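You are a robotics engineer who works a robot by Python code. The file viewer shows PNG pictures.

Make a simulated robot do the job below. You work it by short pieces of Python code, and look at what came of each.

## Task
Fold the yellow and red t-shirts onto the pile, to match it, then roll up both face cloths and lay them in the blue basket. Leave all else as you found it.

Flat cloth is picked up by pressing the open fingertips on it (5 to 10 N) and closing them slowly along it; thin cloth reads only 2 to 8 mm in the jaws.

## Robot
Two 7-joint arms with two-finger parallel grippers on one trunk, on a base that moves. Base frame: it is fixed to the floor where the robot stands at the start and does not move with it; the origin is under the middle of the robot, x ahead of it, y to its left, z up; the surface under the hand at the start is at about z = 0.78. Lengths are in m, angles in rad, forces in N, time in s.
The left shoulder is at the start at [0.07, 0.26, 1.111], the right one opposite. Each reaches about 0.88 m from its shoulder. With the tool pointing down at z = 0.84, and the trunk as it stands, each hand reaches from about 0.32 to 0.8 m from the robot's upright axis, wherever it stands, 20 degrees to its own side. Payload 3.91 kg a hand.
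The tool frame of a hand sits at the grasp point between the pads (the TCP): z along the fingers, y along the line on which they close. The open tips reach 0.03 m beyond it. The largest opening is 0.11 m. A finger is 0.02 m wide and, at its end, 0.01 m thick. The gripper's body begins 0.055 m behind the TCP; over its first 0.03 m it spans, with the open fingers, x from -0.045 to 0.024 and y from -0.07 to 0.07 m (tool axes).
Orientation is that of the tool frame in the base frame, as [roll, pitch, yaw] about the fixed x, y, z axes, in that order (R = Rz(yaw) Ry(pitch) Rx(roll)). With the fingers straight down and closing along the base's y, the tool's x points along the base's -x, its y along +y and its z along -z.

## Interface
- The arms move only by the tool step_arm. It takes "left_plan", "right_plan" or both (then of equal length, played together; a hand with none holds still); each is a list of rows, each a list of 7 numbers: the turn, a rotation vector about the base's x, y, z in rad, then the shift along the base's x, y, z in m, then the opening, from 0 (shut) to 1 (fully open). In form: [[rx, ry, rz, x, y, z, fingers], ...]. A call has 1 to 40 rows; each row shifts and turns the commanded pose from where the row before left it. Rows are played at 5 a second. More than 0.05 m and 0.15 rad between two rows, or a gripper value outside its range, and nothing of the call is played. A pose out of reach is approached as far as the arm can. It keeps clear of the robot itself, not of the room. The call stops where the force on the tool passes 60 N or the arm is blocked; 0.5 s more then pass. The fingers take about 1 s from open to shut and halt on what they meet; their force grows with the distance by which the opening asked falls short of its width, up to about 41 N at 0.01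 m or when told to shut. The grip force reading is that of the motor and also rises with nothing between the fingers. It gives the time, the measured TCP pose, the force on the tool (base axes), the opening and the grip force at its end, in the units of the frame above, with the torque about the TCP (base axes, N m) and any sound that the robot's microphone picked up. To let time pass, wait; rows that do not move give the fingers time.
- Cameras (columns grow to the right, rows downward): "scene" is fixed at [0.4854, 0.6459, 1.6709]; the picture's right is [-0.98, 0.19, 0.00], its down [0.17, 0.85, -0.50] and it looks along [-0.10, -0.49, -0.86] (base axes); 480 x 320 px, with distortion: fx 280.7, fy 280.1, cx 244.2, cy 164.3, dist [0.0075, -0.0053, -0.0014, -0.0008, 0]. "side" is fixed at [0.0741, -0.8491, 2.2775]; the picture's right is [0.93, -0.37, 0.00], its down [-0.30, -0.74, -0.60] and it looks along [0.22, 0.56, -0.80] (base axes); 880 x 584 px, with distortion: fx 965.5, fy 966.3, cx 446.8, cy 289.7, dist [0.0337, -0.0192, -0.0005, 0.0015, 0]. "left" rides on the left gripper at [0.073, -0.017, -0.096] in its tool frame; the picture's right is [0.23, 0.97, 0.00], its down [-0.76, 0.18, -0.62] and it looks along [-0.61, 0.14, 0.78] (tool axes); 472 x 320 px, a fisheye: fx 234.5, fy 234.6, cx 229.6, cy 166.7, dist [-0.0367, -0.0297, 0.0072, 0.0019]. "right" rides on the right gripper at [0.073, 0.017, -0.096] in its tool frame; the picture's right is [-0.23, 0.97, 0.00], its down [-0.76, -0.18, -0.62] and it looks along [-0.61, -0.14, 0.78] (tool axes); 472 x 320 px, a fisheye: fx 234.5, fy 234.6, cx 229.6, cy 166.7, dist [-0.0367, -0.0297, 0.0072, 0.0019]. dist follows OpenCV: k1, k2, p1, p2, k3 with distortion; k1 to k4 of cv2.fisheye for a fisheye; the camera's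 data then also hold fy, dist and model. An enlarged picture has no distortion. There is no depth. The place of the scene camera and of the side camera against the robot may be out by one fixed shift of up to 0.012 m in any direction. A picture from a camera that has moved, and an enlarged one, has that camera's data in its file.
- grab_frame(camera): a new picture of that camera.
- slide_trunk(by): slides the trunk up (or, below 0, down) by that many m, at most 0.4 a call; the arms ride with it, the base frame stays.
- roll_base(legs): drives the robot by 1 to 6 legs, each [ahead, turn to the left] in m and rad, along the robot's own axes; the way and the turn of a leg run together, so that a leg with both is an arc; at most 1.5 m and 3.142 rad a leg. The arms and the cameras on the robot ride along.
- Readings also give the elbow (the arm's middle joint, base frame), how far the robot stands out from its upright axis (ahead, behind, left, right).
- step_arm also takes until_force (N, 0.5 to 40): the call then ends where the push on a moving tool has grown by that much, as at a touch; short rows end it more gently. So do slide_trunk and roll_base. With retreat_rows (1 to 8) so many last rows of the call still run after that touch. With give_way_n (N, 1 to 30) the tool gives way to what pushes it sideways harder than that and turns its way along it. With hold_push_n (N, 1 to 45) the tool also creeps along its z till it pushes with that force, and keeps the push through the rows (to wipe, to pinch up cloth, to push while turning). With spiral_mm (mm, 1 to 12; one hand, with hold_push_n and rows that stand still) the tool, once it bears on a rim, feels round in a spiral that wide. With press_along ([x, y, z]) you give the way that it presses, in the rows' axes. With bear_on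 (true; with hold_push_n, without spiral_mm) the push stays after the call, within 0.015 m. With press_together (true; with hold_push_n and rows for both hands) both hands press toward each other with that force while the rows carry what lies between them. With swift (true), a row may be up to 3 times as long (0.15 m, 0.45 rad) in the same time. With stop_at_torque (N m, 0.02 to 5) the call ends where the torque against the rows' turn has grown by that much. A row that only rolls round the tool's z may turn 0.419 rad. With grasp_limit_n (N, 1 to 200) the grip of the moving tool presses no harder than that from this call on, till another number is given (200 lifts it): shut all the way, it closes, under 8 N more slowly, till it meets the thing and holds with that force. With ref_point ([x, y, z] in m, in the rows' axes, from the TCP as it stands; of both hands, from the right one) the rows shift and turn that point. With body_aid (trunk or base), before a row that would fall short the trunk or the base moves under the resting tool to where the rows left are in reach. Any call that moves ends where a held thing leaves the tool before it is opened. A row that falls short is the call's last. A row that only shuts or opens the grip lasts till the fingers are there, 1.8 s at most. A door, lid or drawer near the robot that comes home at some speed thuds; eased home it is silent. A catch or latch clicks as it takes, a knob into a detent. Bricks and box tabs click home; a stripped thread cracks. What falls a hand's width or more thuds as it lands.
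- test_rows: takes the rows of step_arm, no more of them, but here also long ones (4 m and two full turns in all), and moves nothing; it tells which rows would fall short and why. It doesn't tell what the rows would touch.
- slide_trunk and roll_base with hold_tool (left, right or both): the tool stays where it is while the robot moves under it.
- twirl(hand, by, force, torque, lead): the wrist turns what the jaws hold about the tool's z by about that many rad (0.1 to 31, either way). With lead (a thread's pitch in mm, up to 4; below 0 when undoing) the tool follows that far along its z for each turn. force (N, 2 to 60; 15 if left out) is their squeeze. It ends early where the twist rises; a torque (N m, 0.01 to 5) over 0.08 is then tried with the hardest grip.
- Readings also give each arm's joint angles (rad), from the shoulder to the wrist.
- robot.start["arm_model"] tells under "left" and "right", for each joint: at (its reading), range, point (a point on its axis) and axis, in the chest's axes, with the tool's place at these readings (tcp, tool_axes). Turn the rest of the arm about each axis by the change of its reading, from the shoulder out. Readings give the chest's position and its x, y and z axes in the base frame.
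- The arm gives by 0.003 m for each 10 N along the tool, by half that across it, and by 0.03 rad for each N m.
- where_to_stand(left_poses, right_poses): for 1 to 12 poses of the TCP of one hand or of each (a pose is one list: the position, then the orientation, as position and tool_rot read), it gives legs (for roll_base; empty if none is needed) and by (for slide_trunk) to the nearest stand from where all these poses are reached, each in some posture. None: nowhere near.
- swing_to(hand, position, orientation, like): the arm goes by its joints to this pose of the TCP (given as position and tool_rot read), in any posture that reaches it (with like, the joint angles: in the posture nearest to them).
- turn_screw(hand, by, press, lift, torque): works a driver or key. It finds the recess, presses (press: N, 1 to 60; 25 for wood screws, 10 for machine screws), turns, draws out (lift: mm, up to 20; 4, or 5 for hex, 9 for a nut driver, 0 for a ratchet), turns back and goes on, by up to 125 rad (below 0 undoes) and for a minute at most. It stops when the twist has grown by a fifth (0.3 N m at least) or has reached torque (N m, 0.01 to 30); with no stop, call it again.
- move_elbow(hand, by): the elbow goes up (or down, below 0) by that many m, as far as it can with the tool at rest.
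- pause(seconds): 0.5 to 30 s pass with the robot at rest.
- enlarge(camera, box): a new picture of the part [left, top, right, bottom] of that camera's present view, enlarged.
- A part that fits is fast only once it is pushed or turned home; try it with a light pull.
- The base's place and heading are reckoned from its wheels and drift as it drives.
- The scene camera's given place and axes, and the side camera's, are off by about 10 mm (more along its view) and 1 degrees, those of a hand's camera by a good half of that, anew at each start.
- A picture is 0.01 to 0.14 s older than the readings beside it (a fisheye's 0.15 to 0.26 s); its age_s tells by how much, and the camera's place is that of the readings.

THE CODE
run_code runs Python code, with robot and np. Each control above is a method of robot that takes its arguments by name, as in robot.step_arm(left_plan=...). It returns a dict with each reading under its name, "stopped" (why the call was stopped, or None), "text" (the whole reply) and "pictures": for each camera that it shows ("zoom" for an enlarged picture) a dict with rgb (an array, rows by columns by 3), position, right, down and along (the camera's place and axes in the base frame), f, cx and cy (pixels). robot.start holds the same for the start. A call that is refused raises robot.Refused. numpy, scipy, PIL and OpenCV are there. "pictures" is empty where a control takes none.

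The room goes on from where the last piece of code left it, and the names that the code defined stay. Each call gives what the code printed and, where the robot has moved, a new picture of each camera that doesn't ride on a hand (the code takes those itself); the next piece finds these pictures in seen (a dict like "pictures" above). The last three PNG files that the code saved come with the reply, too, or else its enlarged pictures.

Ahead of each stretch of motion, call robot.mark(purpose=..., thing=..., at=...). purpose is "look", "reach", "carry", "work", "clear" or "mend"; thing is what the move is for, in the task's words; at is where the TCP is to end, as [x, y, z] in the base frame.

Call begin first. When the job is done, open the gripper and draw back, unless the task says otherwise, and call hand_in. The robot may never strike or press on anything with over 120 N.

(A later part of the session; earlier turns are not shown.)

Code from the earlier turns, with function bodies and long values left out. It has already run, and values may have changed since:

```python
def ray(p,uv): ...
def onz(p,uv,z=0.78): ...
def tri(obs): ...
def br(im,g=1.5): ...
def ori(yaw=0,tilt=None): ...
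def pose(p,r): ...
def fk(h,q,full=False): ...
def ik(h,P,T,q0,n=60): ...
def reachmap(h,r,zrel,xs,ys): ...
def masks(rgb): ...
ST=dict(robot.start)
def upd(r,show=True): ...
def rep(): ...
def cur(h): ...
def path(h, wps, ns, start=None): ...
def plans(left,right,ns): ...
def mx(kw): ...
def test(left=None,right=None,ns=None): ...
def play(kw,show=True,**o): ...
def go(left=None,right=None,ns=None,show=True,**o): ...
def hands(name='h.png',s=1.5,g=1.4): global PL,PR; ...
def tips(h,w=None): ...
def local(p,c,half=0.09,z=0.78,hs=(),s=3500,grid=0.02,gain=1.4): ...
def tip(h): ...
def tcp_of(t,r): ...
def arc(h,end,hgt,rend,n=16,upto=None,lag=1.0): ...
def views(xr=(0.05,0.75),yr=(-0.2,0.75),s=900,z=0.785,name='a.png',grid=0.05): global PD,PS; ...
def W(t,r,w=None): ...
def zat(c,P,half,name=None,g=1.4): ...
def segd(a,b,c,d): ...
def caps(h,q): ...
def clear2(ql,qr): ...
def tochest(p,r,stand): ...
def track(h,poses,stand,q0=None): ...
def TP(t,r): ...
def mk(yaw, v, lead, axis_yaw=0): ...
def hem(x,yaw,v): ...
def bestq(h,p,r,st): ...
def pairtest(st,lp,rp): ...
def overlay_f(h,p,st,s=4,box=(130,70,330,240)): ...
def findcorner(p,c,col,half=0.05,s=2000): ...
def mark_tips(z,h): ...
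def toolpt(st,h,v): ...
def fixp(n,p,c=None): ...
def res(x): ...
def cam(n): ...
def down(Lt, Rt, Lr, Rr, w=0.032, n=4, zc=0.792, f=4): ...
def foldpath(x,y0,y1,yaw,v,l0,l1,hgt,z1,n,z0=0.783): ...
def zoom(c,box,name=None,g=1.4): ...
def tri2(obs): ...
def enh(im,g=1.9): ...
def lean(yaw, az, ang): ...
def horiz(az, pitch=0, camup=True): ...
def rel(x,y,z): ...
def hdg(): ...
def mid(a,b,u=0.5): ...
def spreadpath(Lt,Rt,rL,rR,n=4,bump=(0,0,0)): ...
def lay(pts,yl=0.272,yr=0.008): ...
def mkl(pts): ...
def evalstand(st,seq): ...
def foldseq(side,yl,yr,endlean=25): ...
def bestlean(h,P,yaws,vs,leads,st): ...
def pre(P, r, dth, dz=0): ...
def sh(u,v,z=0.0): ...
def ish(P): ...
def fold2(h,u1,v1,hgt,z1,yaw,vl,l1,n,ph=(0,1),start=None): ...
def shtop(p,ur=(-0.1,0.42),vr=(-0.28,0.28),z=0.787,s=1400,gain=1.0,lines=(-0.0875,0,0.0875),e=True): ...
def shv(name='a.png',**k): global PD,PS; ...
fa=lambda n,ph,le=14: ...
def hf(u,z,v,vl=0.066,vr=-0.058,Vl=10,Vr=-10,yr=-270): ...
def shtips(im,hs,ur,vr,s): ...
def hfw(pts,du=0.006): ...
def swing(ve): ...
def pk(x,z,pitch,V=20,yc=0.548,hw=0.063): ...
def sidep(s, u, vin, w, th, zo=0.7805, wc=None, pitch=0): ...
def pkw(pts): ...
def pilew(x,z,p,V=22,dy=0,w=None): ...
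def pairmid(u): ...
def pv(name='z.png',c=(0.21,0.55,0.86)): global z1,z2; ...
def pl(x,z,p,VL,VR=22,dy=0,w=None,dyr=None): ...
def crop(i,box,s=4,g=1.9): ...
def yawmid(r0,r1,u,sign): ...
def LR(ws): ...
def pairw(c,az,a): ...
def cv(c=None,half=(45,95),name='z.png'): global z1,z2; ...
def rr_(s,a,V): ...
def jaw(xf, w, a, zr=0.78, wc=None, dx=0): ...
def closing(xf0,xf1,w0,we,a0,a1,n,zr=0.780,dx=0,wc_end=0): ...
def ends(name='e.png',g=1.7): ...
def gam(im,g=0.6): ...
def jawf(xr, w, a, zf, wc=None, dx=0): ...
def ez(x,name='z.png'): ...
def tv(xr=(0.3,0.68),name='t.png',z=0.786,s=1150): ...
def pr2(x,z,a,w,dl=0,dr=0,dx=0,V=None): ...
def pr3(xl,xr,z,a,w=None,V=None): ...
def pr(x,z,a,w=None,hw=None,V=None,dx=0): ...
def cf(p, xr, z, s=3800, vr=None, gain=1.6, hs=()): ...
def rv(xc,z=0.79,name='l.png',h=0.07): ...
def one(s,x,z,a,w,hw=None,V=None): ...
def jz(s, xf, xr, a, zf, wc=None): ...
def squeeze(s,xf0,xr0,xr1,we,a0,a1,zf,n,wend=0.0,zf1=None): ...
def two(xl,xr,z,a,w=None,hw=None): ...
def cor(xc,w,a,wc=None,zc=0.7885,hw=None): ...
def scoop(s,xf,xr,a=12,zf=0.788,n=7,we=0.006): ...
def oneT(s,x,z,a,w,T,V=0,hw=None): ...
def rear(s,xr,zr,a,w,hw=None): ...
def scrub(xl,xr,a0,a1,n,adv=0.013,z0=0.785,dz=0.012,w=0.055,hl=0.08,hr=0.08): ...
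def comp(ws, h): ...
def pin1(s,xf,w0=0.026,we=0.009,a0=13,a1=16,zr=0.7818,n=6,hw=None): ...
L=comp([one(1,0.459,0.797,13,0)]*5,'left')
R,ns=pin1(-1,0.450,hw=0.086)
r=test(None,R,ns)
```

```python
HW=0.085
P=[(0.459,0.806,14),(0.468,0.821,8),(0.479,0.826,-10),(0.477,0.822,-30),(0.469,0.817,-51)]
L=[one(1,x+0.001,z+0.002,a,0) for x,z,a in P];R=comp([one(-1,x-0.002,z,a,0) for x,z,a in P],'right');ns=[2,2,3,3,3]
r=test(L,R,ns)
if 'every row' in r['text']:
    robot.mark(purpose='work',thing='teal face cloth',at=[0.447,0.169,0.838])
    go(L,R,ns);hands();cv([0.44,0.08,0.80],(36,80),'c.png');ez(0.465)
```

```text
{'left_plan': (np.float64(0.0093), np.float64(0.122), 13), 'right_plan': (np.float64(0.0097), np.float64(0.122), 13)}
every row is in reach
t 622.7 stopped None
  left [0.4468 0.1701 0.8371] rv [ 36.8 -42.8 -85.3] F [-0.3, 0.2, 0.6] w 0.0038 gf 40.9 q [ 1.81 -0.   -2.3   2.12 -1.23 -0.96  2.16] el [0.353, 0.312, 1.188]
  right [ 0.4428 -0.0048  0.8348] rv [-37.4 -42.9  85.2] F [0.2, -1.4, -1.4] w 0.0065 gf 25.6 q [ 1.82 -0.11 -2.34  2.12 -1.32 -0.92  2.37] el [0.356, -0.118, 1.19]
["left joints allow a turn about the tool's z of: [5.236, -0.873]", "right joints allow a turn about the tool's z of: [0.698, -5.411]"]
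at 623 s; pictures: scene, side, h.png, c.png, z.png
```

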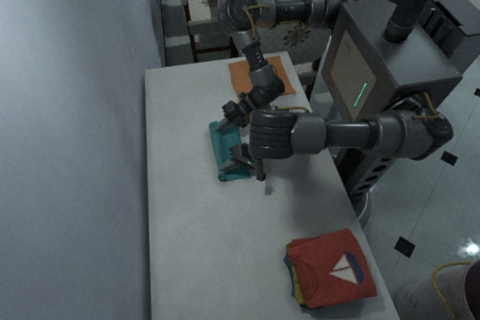

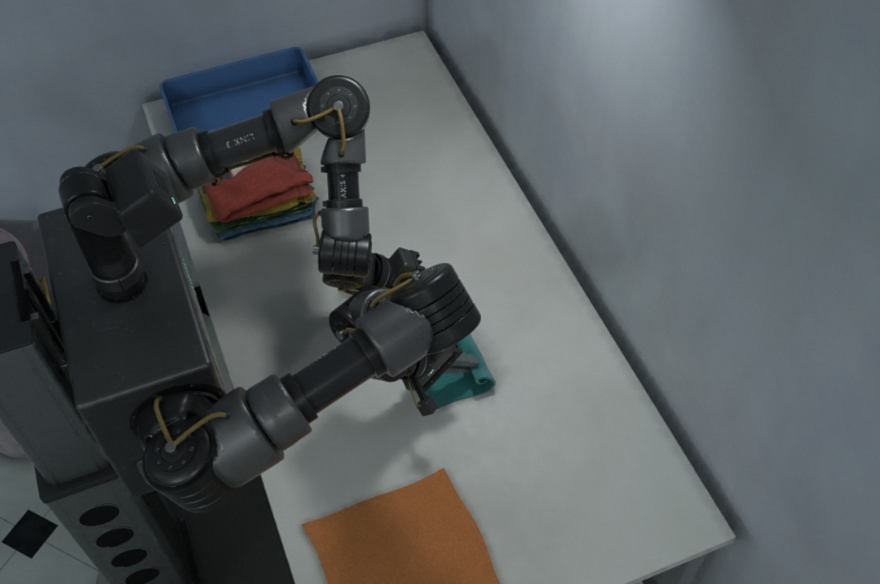

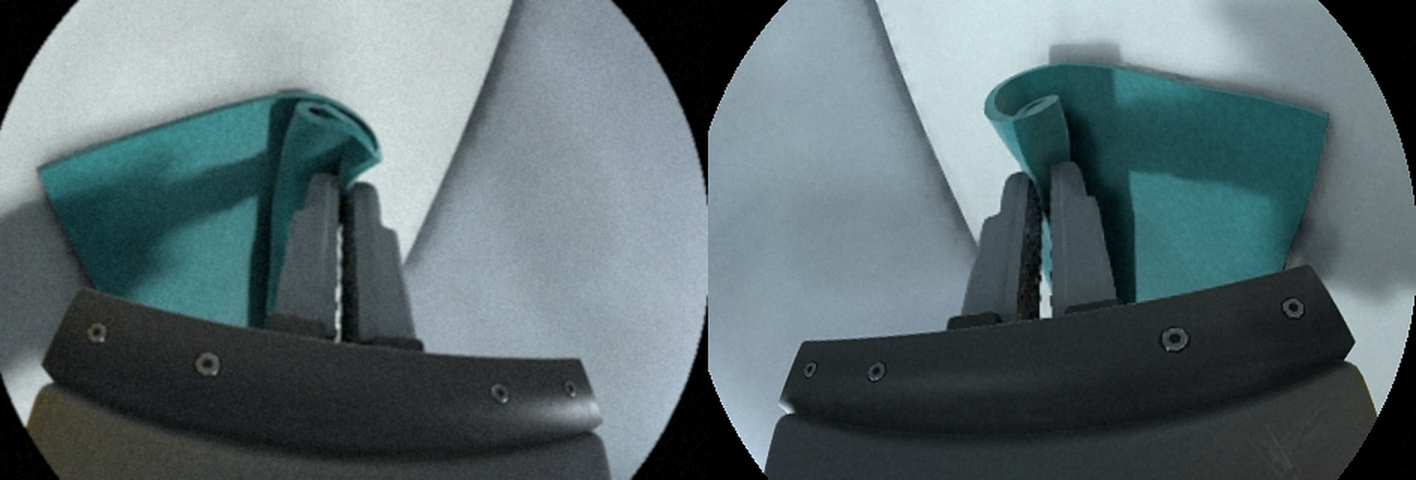

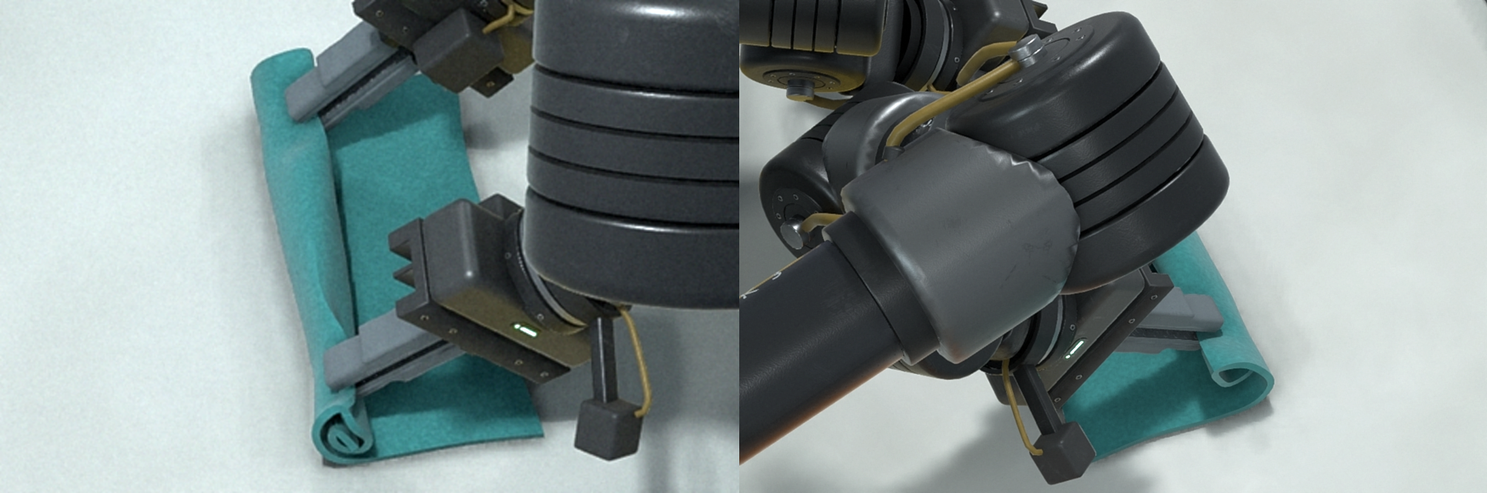

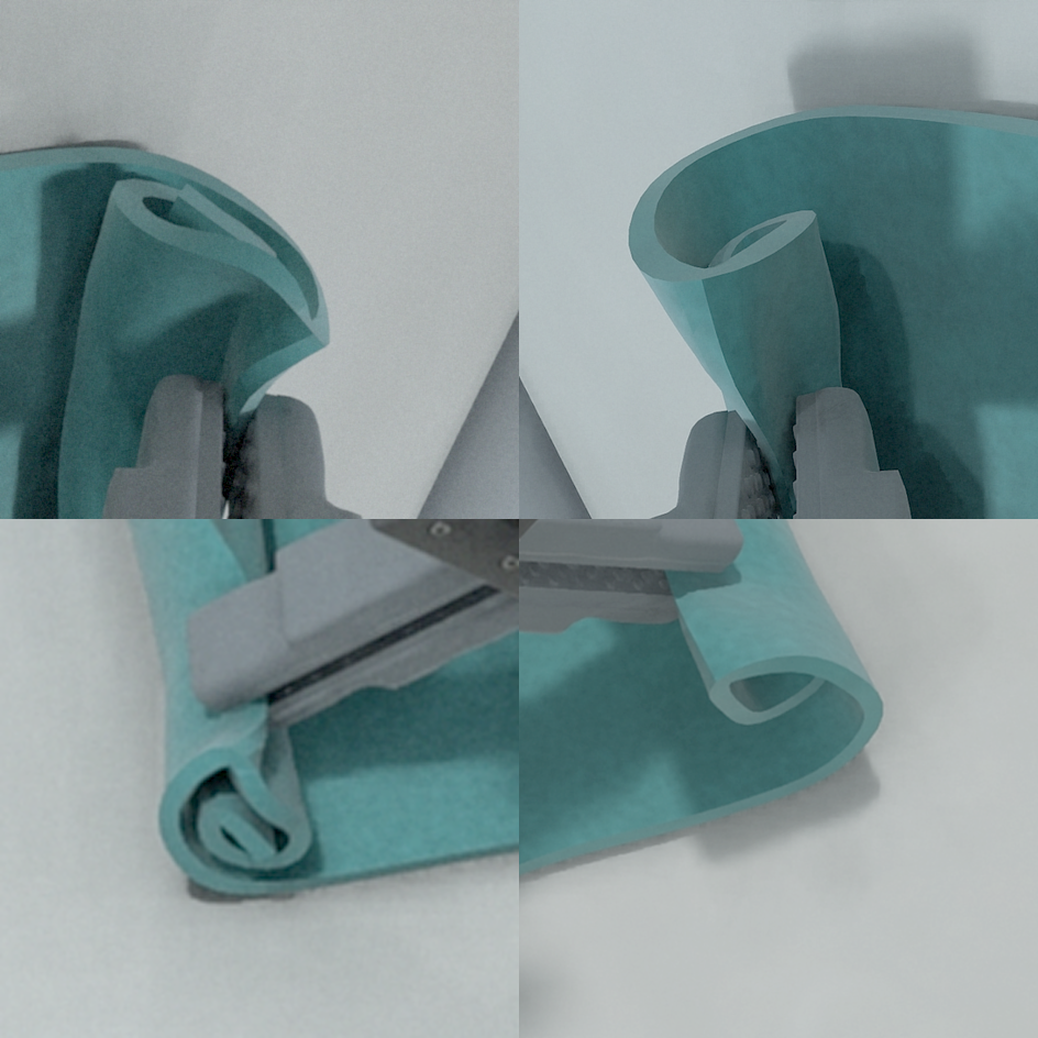

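```python
L=[one(1,x,z,-51,0) for x,z in[(0.466,0.812),(0.456,0.806),(0.445,0.802)]]
R=[one(-1,x,z,-51,0) for x,z in[(0.467,0.807),(0.461,0.802),(0.452,0.800)]];ns=[2,2,2]
r=test(L,R,ns)
if 'every row' in r['text']:
    robot.mark(purpose='work',thing='teal face cloth',at=[0.422,0.169,0.821])
    go(L,R,ns);hands();cv([0.44,0.08,0.80],(36,80),'c.png');ez(0.455)
```

```text
{'left_plan': (np.float64(0.0063), np.float64(0.003), 6), 'right_plan': (np.float64(0.0051), np.float64(0.003), 6)}
every row is in reach
t 624.3 stopped None
  left [0.425  0.1686 0.8221] rv [ 37.4 -42.8 -85.4] F [-0.3, 0.3, 1.3] w 0.0038 gf 40.7 q [ 1.79 -0.13 -2.38  2.16 -1.34 -0.99  2.41] el [0.35, 0.268, 1.178]
  right [ 0.43   -0.0057  0.8198] rv [-37.4 -42.9  85.1] F [0.9, -2.0, 0.7] w 0.0067 gf 26.0 q [ 1.78 -0.17 -2.38  2.13 -1.38 -0.95  2.49] el [0.355, -0.099, 1.175]
["left joints allow a turn about the tool's z of: [0.0, -0.524]", "right joints allow a turn about the tool's z of: [0.524, -5.411]"]
at 624 s; pictures: scene, side, h.png, c.png, z.png
```

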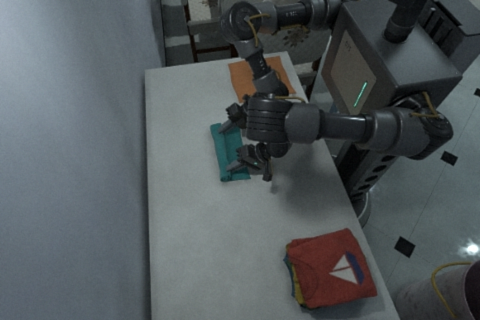

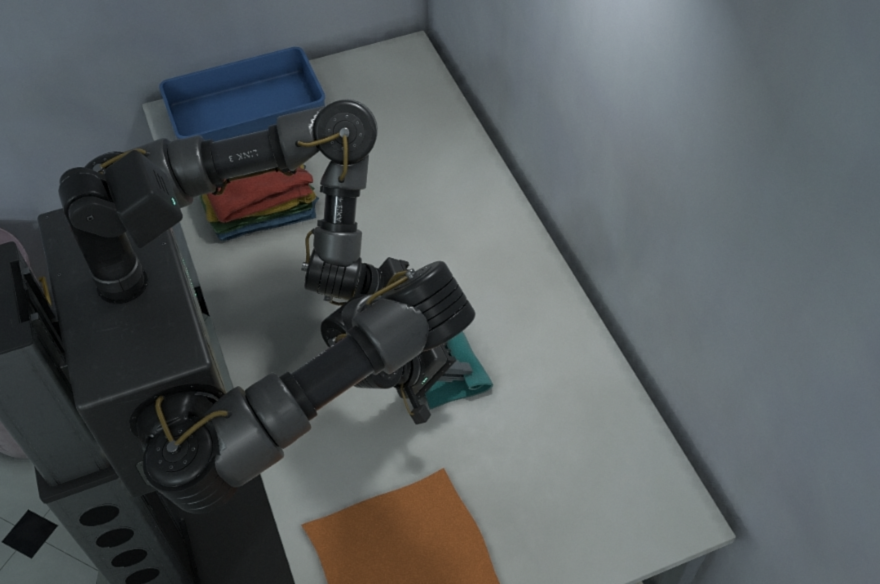

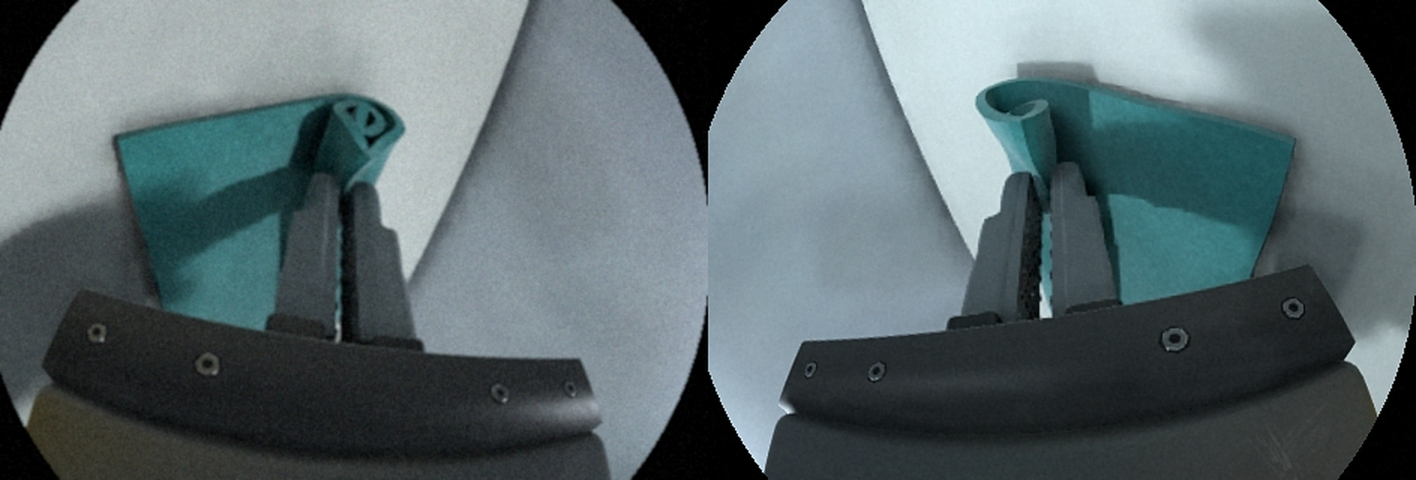

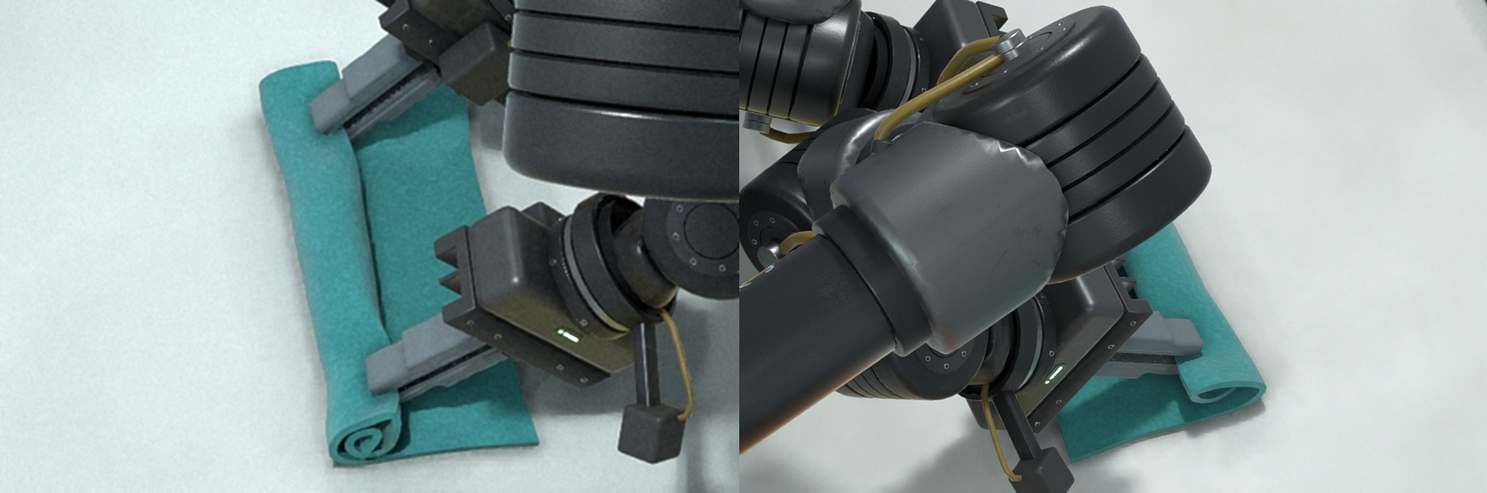

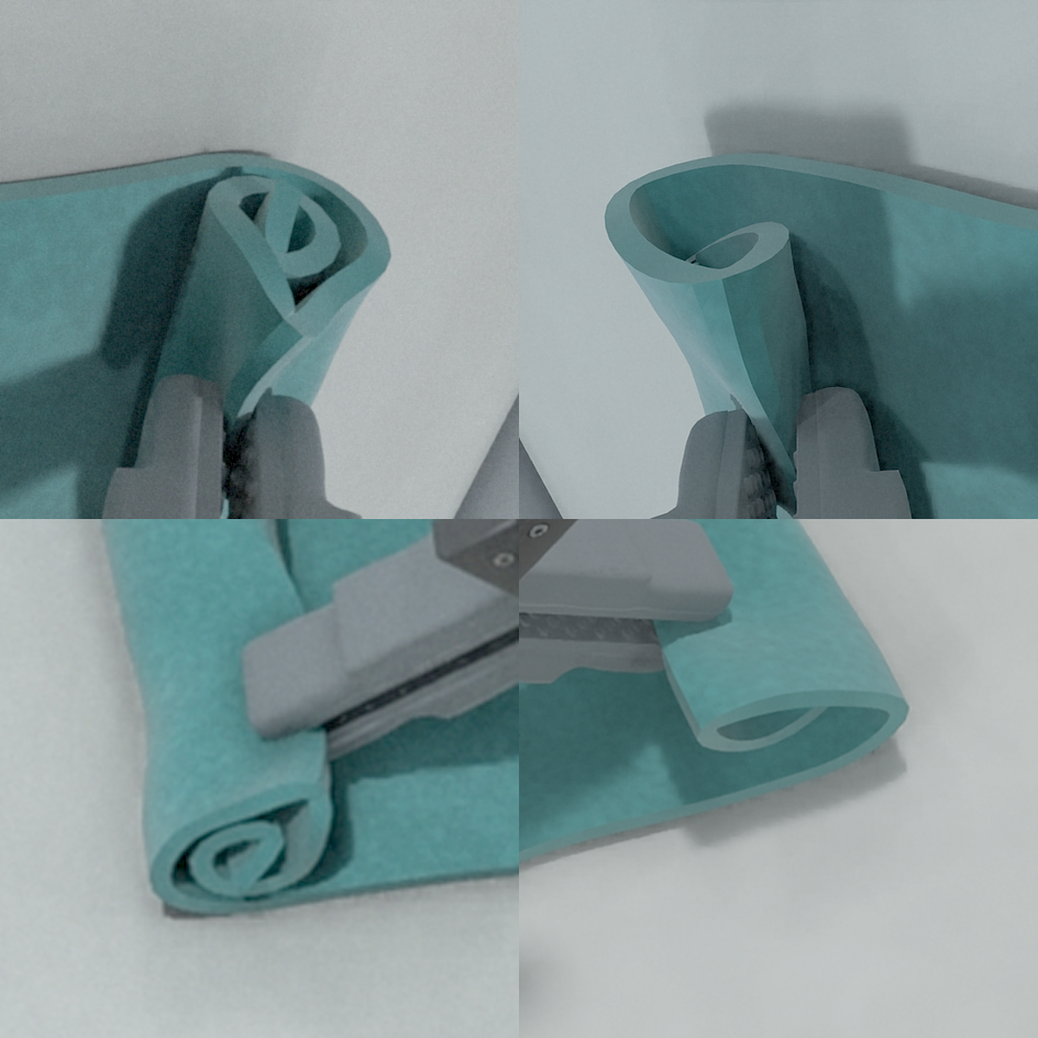

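```python
L=[one(1,0.452,0.8095,-50,0.022),one(1,0.436,0.811,-43,0.024),one(1,0.433,0.83,-32,0.026),one(1,0.45,0.839,-10,0.028),one(1,0.464,0.829,9,0.03,0.084)]
ns=[3,2,2,3,3]
r=test(L,None,ns)
if 'every row' in r['text']:
    robot.mark(purpose='reach',thing='teal face cloth',at=[0.469,0.166,0.859])
    go(L,None,ns);hands();rv(0.43,0.79,h=0.08);ez(0.46)
```

```text
{'left_plan': (np.float64(0.0122), np.float64(0.128), 13)}
every row is in reach
t 627.3 stopped None
  left [0.4693 0.1662 0.8584] rv [ -7.1   7.5 -89.9] F [-0.1, 0.3, 0.0] w 0.0288 gf 0.1 q [ 1.86  0.05 -2.16  1.36 -1.12  0.55  1.28] el [0.349, 0.33, 1.21]
  right [ 0.43   -0.0059  0.8197] rv [-37.4 -42.9  85.1] F [0.7, -1.4, 0.3] w 0.0067 gf 25.9 q [ 1.78 -0.17 -2.38  2.13 -1.38 -0.95  2.49] el [0.355, -0.098, 1.175]
["left joints allow a turn about the tool's z of: [4.538, -1.745]"]
at 627 s; pictures: scene, side, h.png, l.png, z.png
```

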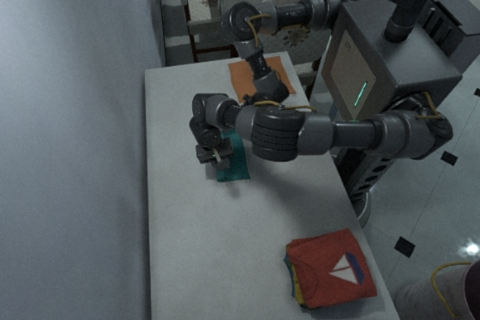

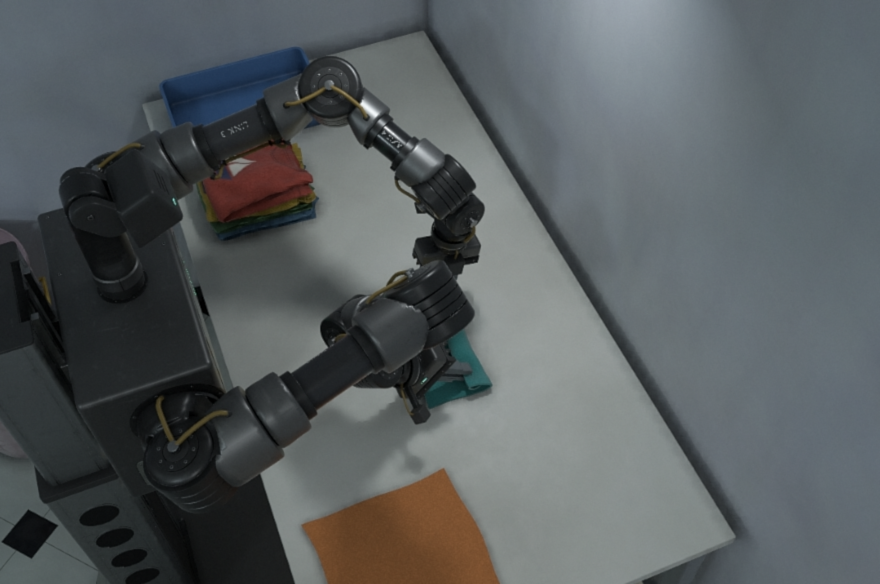

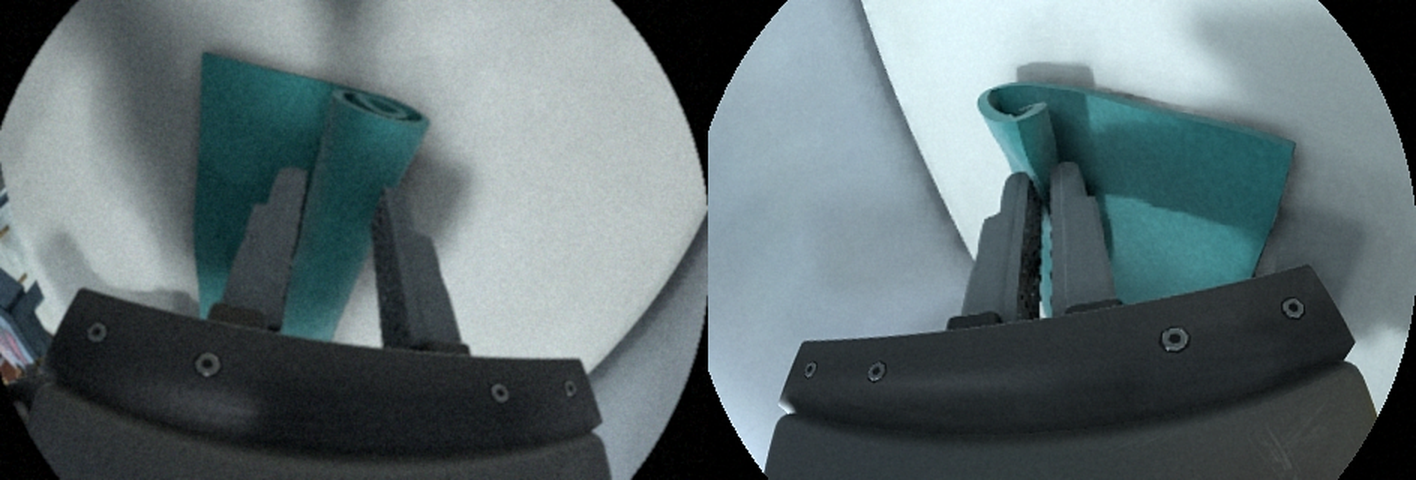

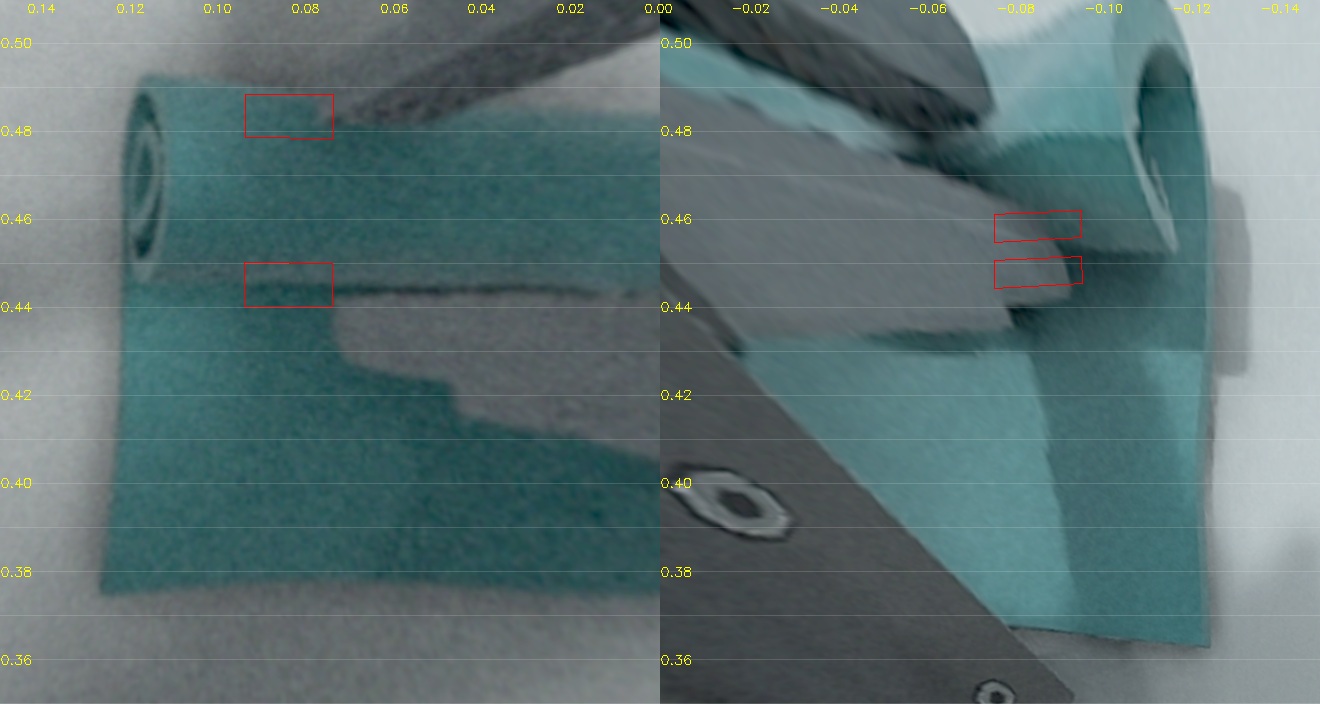

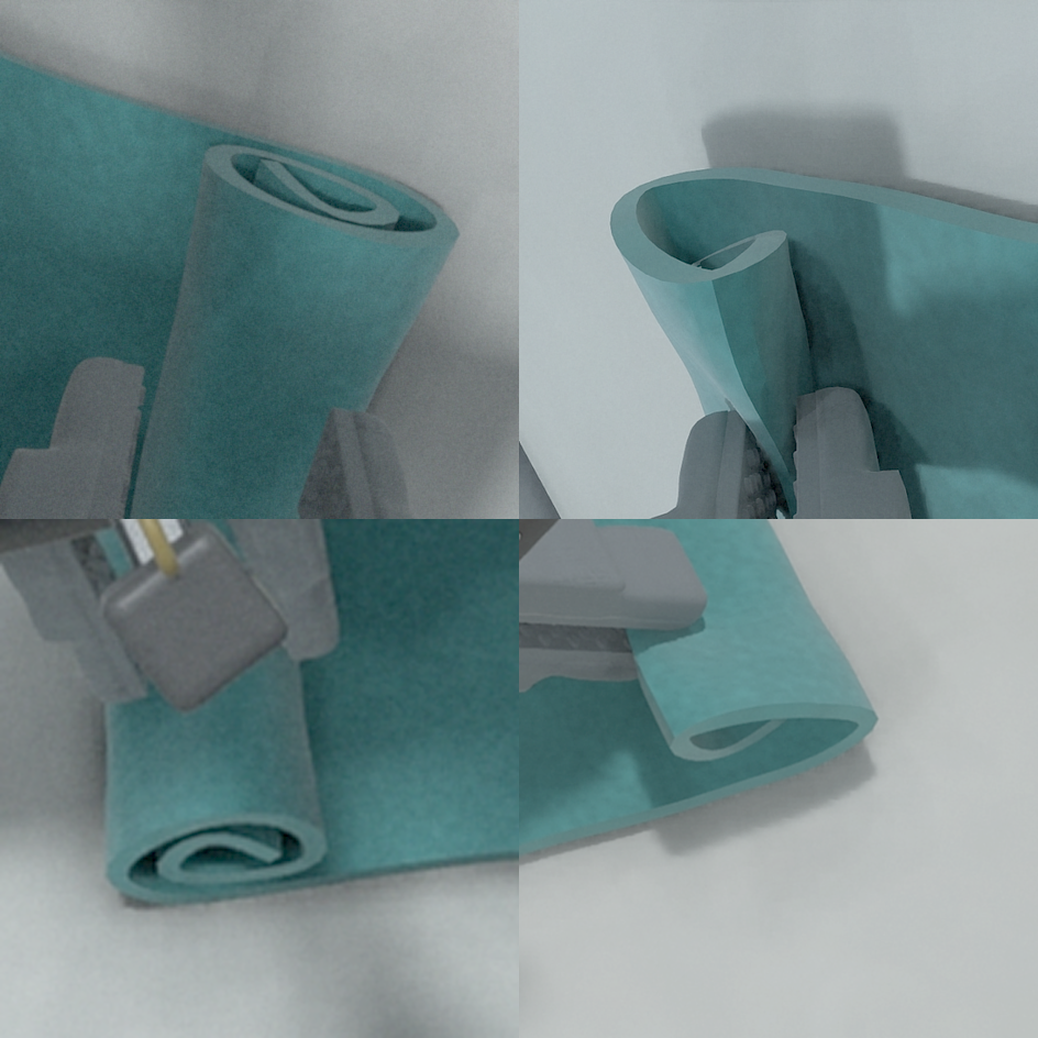

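```python
L,ns=pin1(1,0.4655,w0=0.030,we=0.009,a0=12,a1=16,n=7,hw=0.084)
r=test(L,None,ns)
if 'every row' in r['text']:
    robot.mark(purpose='work',thing='teal face cloth',at=[0.48,0.166,0.816])
    r=go(L,None,ns)
    if ST['left_grip_width']>0.005 and not r['stopped']:
        R=[one(-1,0.458,0.8075,-50,0.022,0.085),one(-1,0.439,0.809,-43,0.024,0.085),one(-1,0.437,0.829,-32,0.026,0.085),one(-1,0.456,0.839,-10,0.028,0.085),one(-1,0.472,0.829,9,0.03,0.084)]
        L=comp([one(1,0.468,0.797,13,0,0.084)]*5,'left');ns=[3,2,2,3,3]
        r=test(L,R,ns)
        if 'every row' in r['text']:
            robot.mark(purpose='reach',thing='teal face cloth',at=[0.477,-0.002,0.859])
            go(L,R,ns)
    hands();rv(0.44,0.79,h=0.08);ez(0.47)
```

```text
{'left_plan': (np.float64(0.0191), np.float64(0.024), 11)}
every row is in reach
t 634.9 stopped None
  left [0.4808 0.1651 0.8192] rv [-12.5  12.2 -88.9] F [1.6, -1.1, 7.5] w 0.0088 gf 15.5 q [ 1.75 -0.04 -2.26  1.1  -1.13  0.72  1.14] el [0.355, 0.296, 1.168]
  right [ 0.4293 -0.0057  0.8197] rv [-37.3 -43.   85.1] F [0.7, -0.5, 0.0] w 0.0067 gf 25.9 q [ 1.78 -0.17 -2.38  2.13 -1.38 -0.95  2.49] el [0.355, -0.098, 1.175]
["left joints allow a turn about the tool's z of: [4.363, -2.094]"]
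{'left_plan': (np.float64(0.0056), np.float64(0.017), 13), 'right_plan': (np.float64(0.0129), np.float64(0.128), 13)}
every row is in reach
t 638.2 stopped None
  left [0.4735 0.1668 0.8254] rv [-10.2  10.1 -89.9] F [0.5, 0.9, 0.8] w 0.0077 gf 12.0 q [ 1.78  0.01 -2.2   1.23 -1.12  0.61  1.2 ] el [0.355, 0.316, 1.18]
  right [ 0.4767 -0.002   0.8574] rv [ 7.7  7.1 90.1] F [0.0, -0.4, 0.1] w 0.029 gf 0.0 q [ 1.85  0.04 -2.17  1.33 -1.1   0.56  1.31] el [0.359, -0.172, 1.208]
["left joints allow a turn about the tool's z of: [4.363, -1.92]", "right joints allow a turn about the tool's z of: [1.745, -4.538]"]
at 638 s; pictures: scene, side, h.png, l.png, z.png
```

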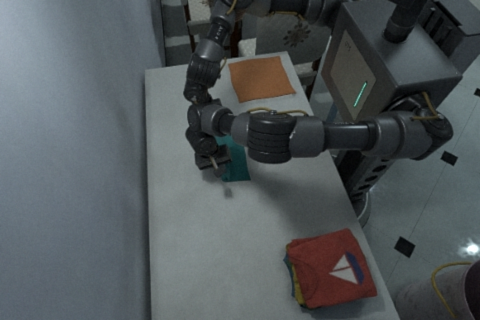

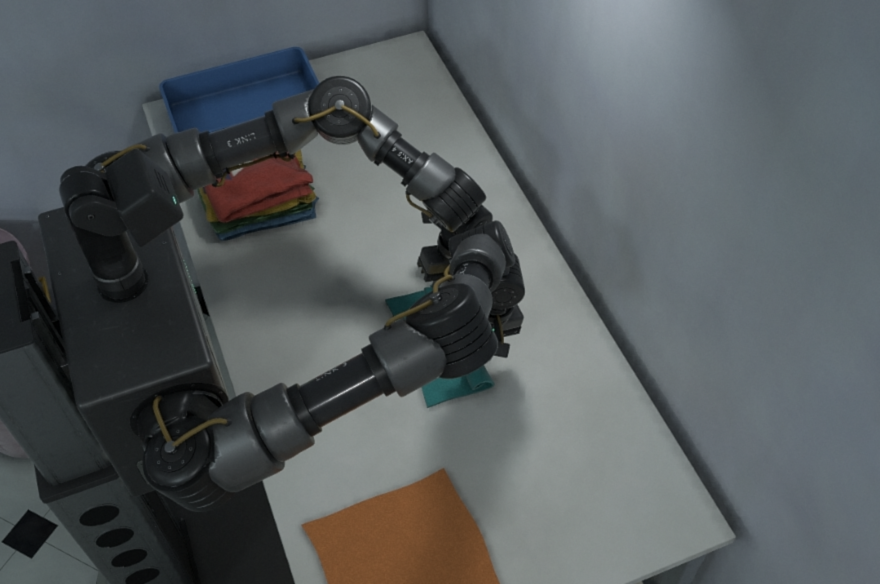

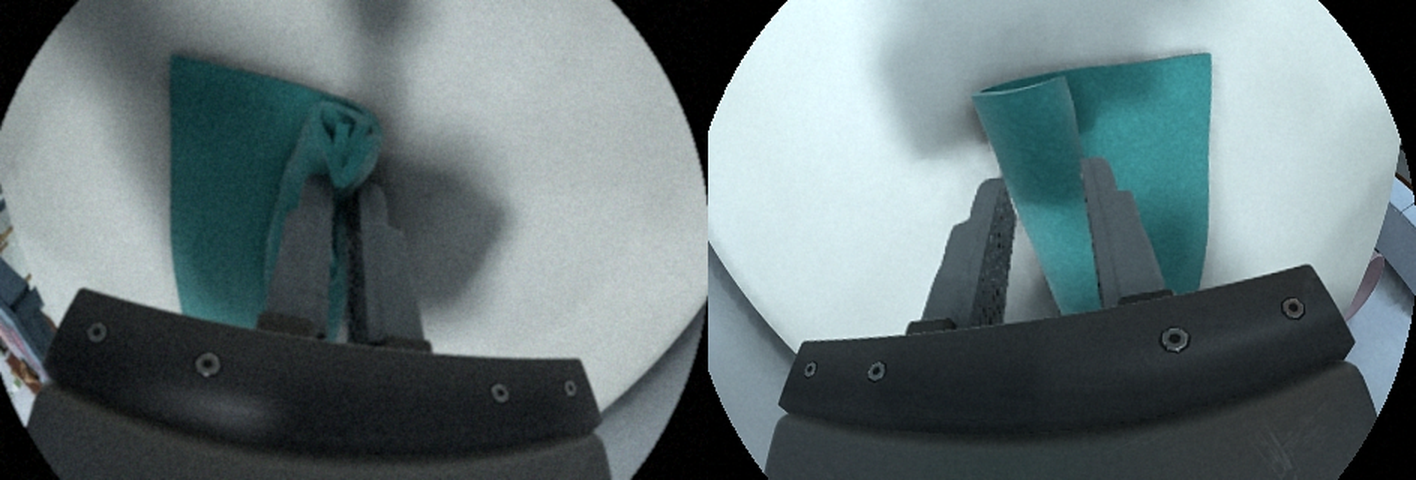

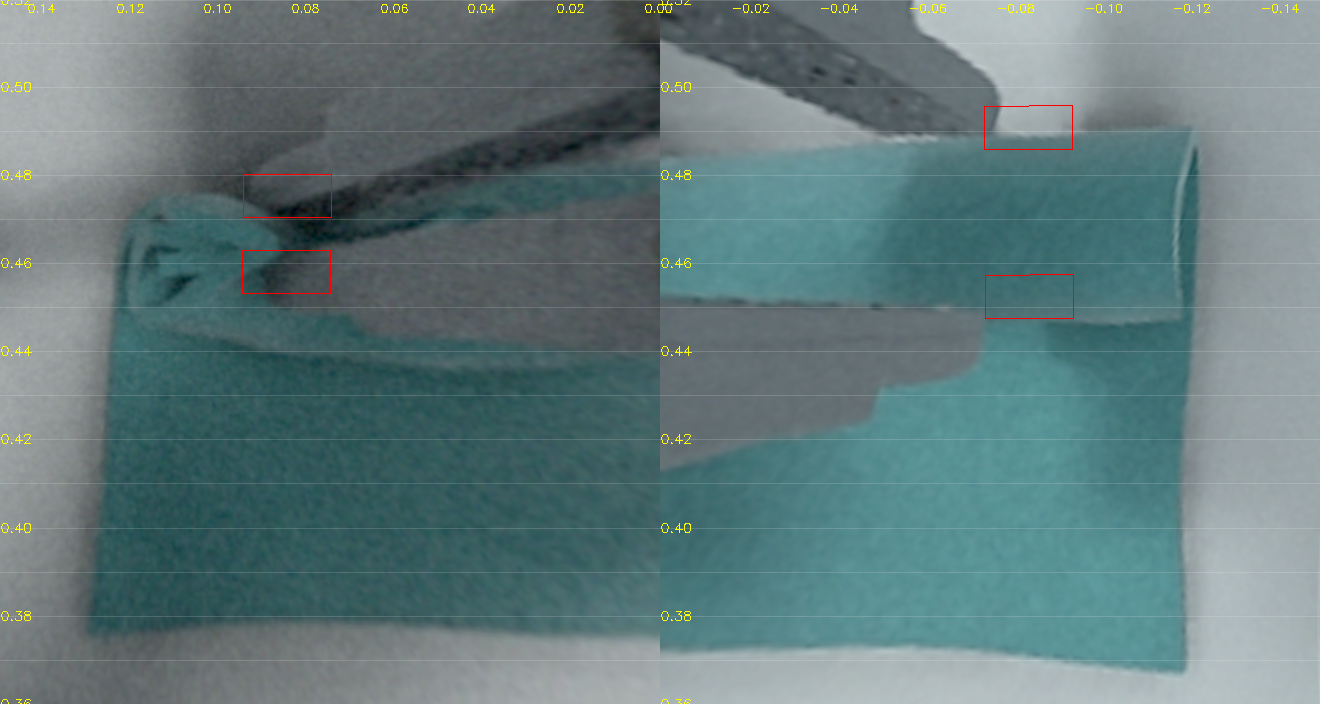

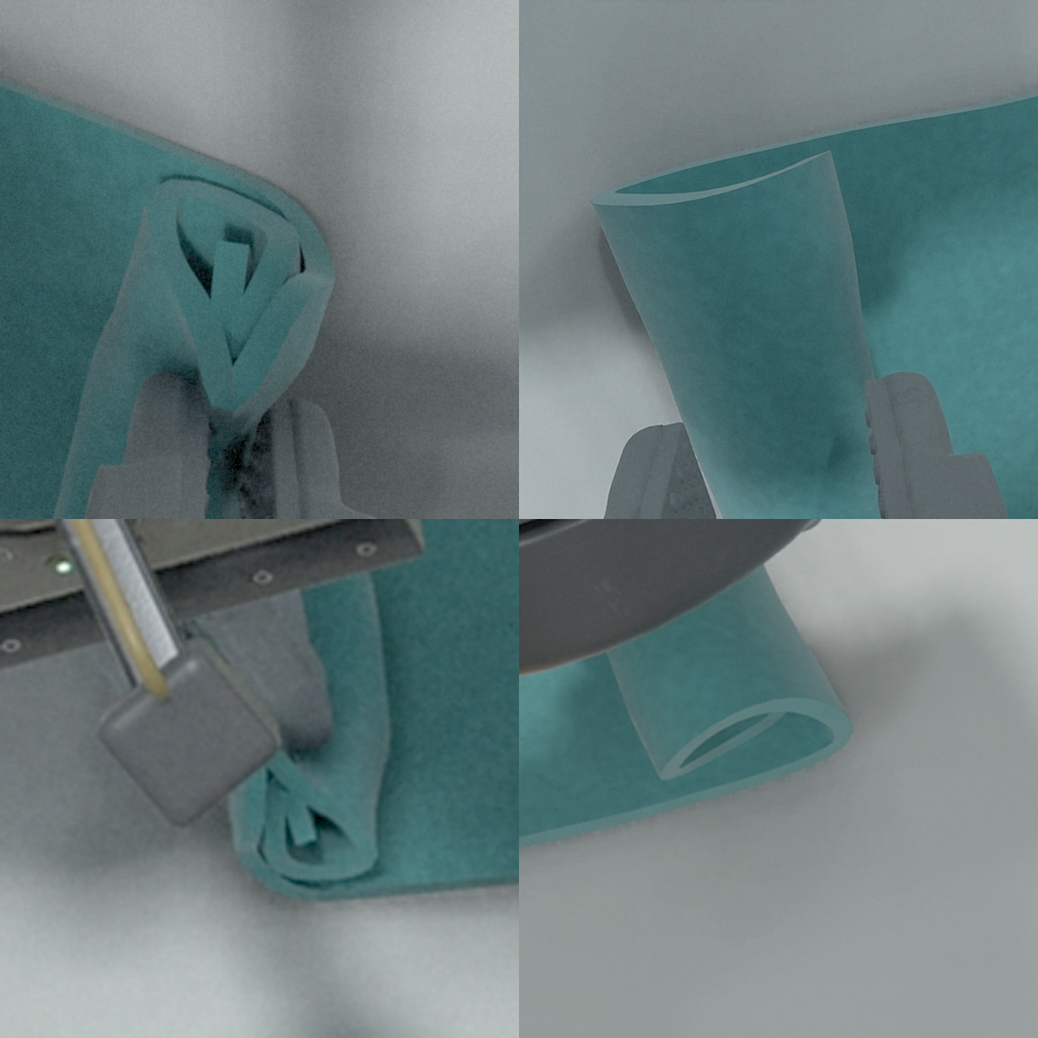

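```python
R,ns=pin1(-1,0.464,w0=0.031,we=0.009,a0=12,a1=16,n=7,hw=0.083)
r=test(None,R,ns)
if 'every row' in r['text']:
    robot.mark(purpose='work',thing='teal face cloth',at=[0.446,-0.004,0.836])
    r=go(None,R,ns)
    if ST['right_grip_width']>0.005 and not r['stopped']:
        HW=0.084
        P=[(0.470,0.806,14),(0.475,0.821,6),(0.482,0.825,-12),(0.48,0.822,-32),(0.472,0.817,-51)]
        L=[one(1,x,z+0.001,a,0) for x,z,a in P];R=comp([one(-1,x-0.002,z-0.001,a,0) for x,z,a in P],'right');ns=[2,2,3,3,3]
        r=test(L,R,ns)
        if 'every row' in r['text']: go(L,R,ns)
    hands();cv([0.45,0.08,0.80],(36,80),'c.png');ez(0.47)
```

```text
{'right_plan': (np.float64(0.0152), np.float64(0.025), 11)}
every row is in reach
t 645.4 stopped None
  left [0.4732 0.1668 0.8257] rv [-10.2  10.1 -89.9] F [0.3, 0.2, 0.9] w 0.0077 gf 11.7 q [ 1.78  0.01 -2.2   1.23 -1.12  0.61  1.2 ] el [0.355, 0.316, 1.18]
  right [ 0.4796 -0.001   0.8195] rv [12.3 12.5 89.2] F [2.0, 0.8, 7.9] w 0.0074 gf 9.9 q [ 1.76 -0.04 -2.25  1.13 -1.12  0.71  1.19] el [0.364, -0.142, 1.17]
["right joints allow a turn about the tool's z of: [1.92, -4.363]"]
{'left_plan': (np.float64(0.0089), np.float64(0.117), 13), 'right_plan': (np.float64(0.0094), np.float64(0.117), 13)}
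every row is in reach
t 648.5 stopped None
  left [0.4495 0.1674 0.8362] rv [ 36.8 -43.  -85. ] F [0.1, 0.8, 0.4] w 0.007 gf 8.6 q [ 1.8  -0.   -2.29  2.1  -1.23 -0.96  2.15] el [0.354, 0.313, 1.186]
  right [ 0.4456 -0.0038  0.8337] rv [-37.2 -42.7  85. ] F [0.3, -1.5, -1.3] w 0.0041 gf 41.6 q [ 1.82 -0.1  -2.34  2.1  -1.3  -0.92  2.33] el [0.357, -0.1211, 1.19]
["left joints allow a turn about the tool's z of: [5.236, -0.873]", "right joints allow a turn about the tool's z of: [0.698, -5.411]"]
at 649 s; pictures: scene, side, h.png, c.png, z.png
```

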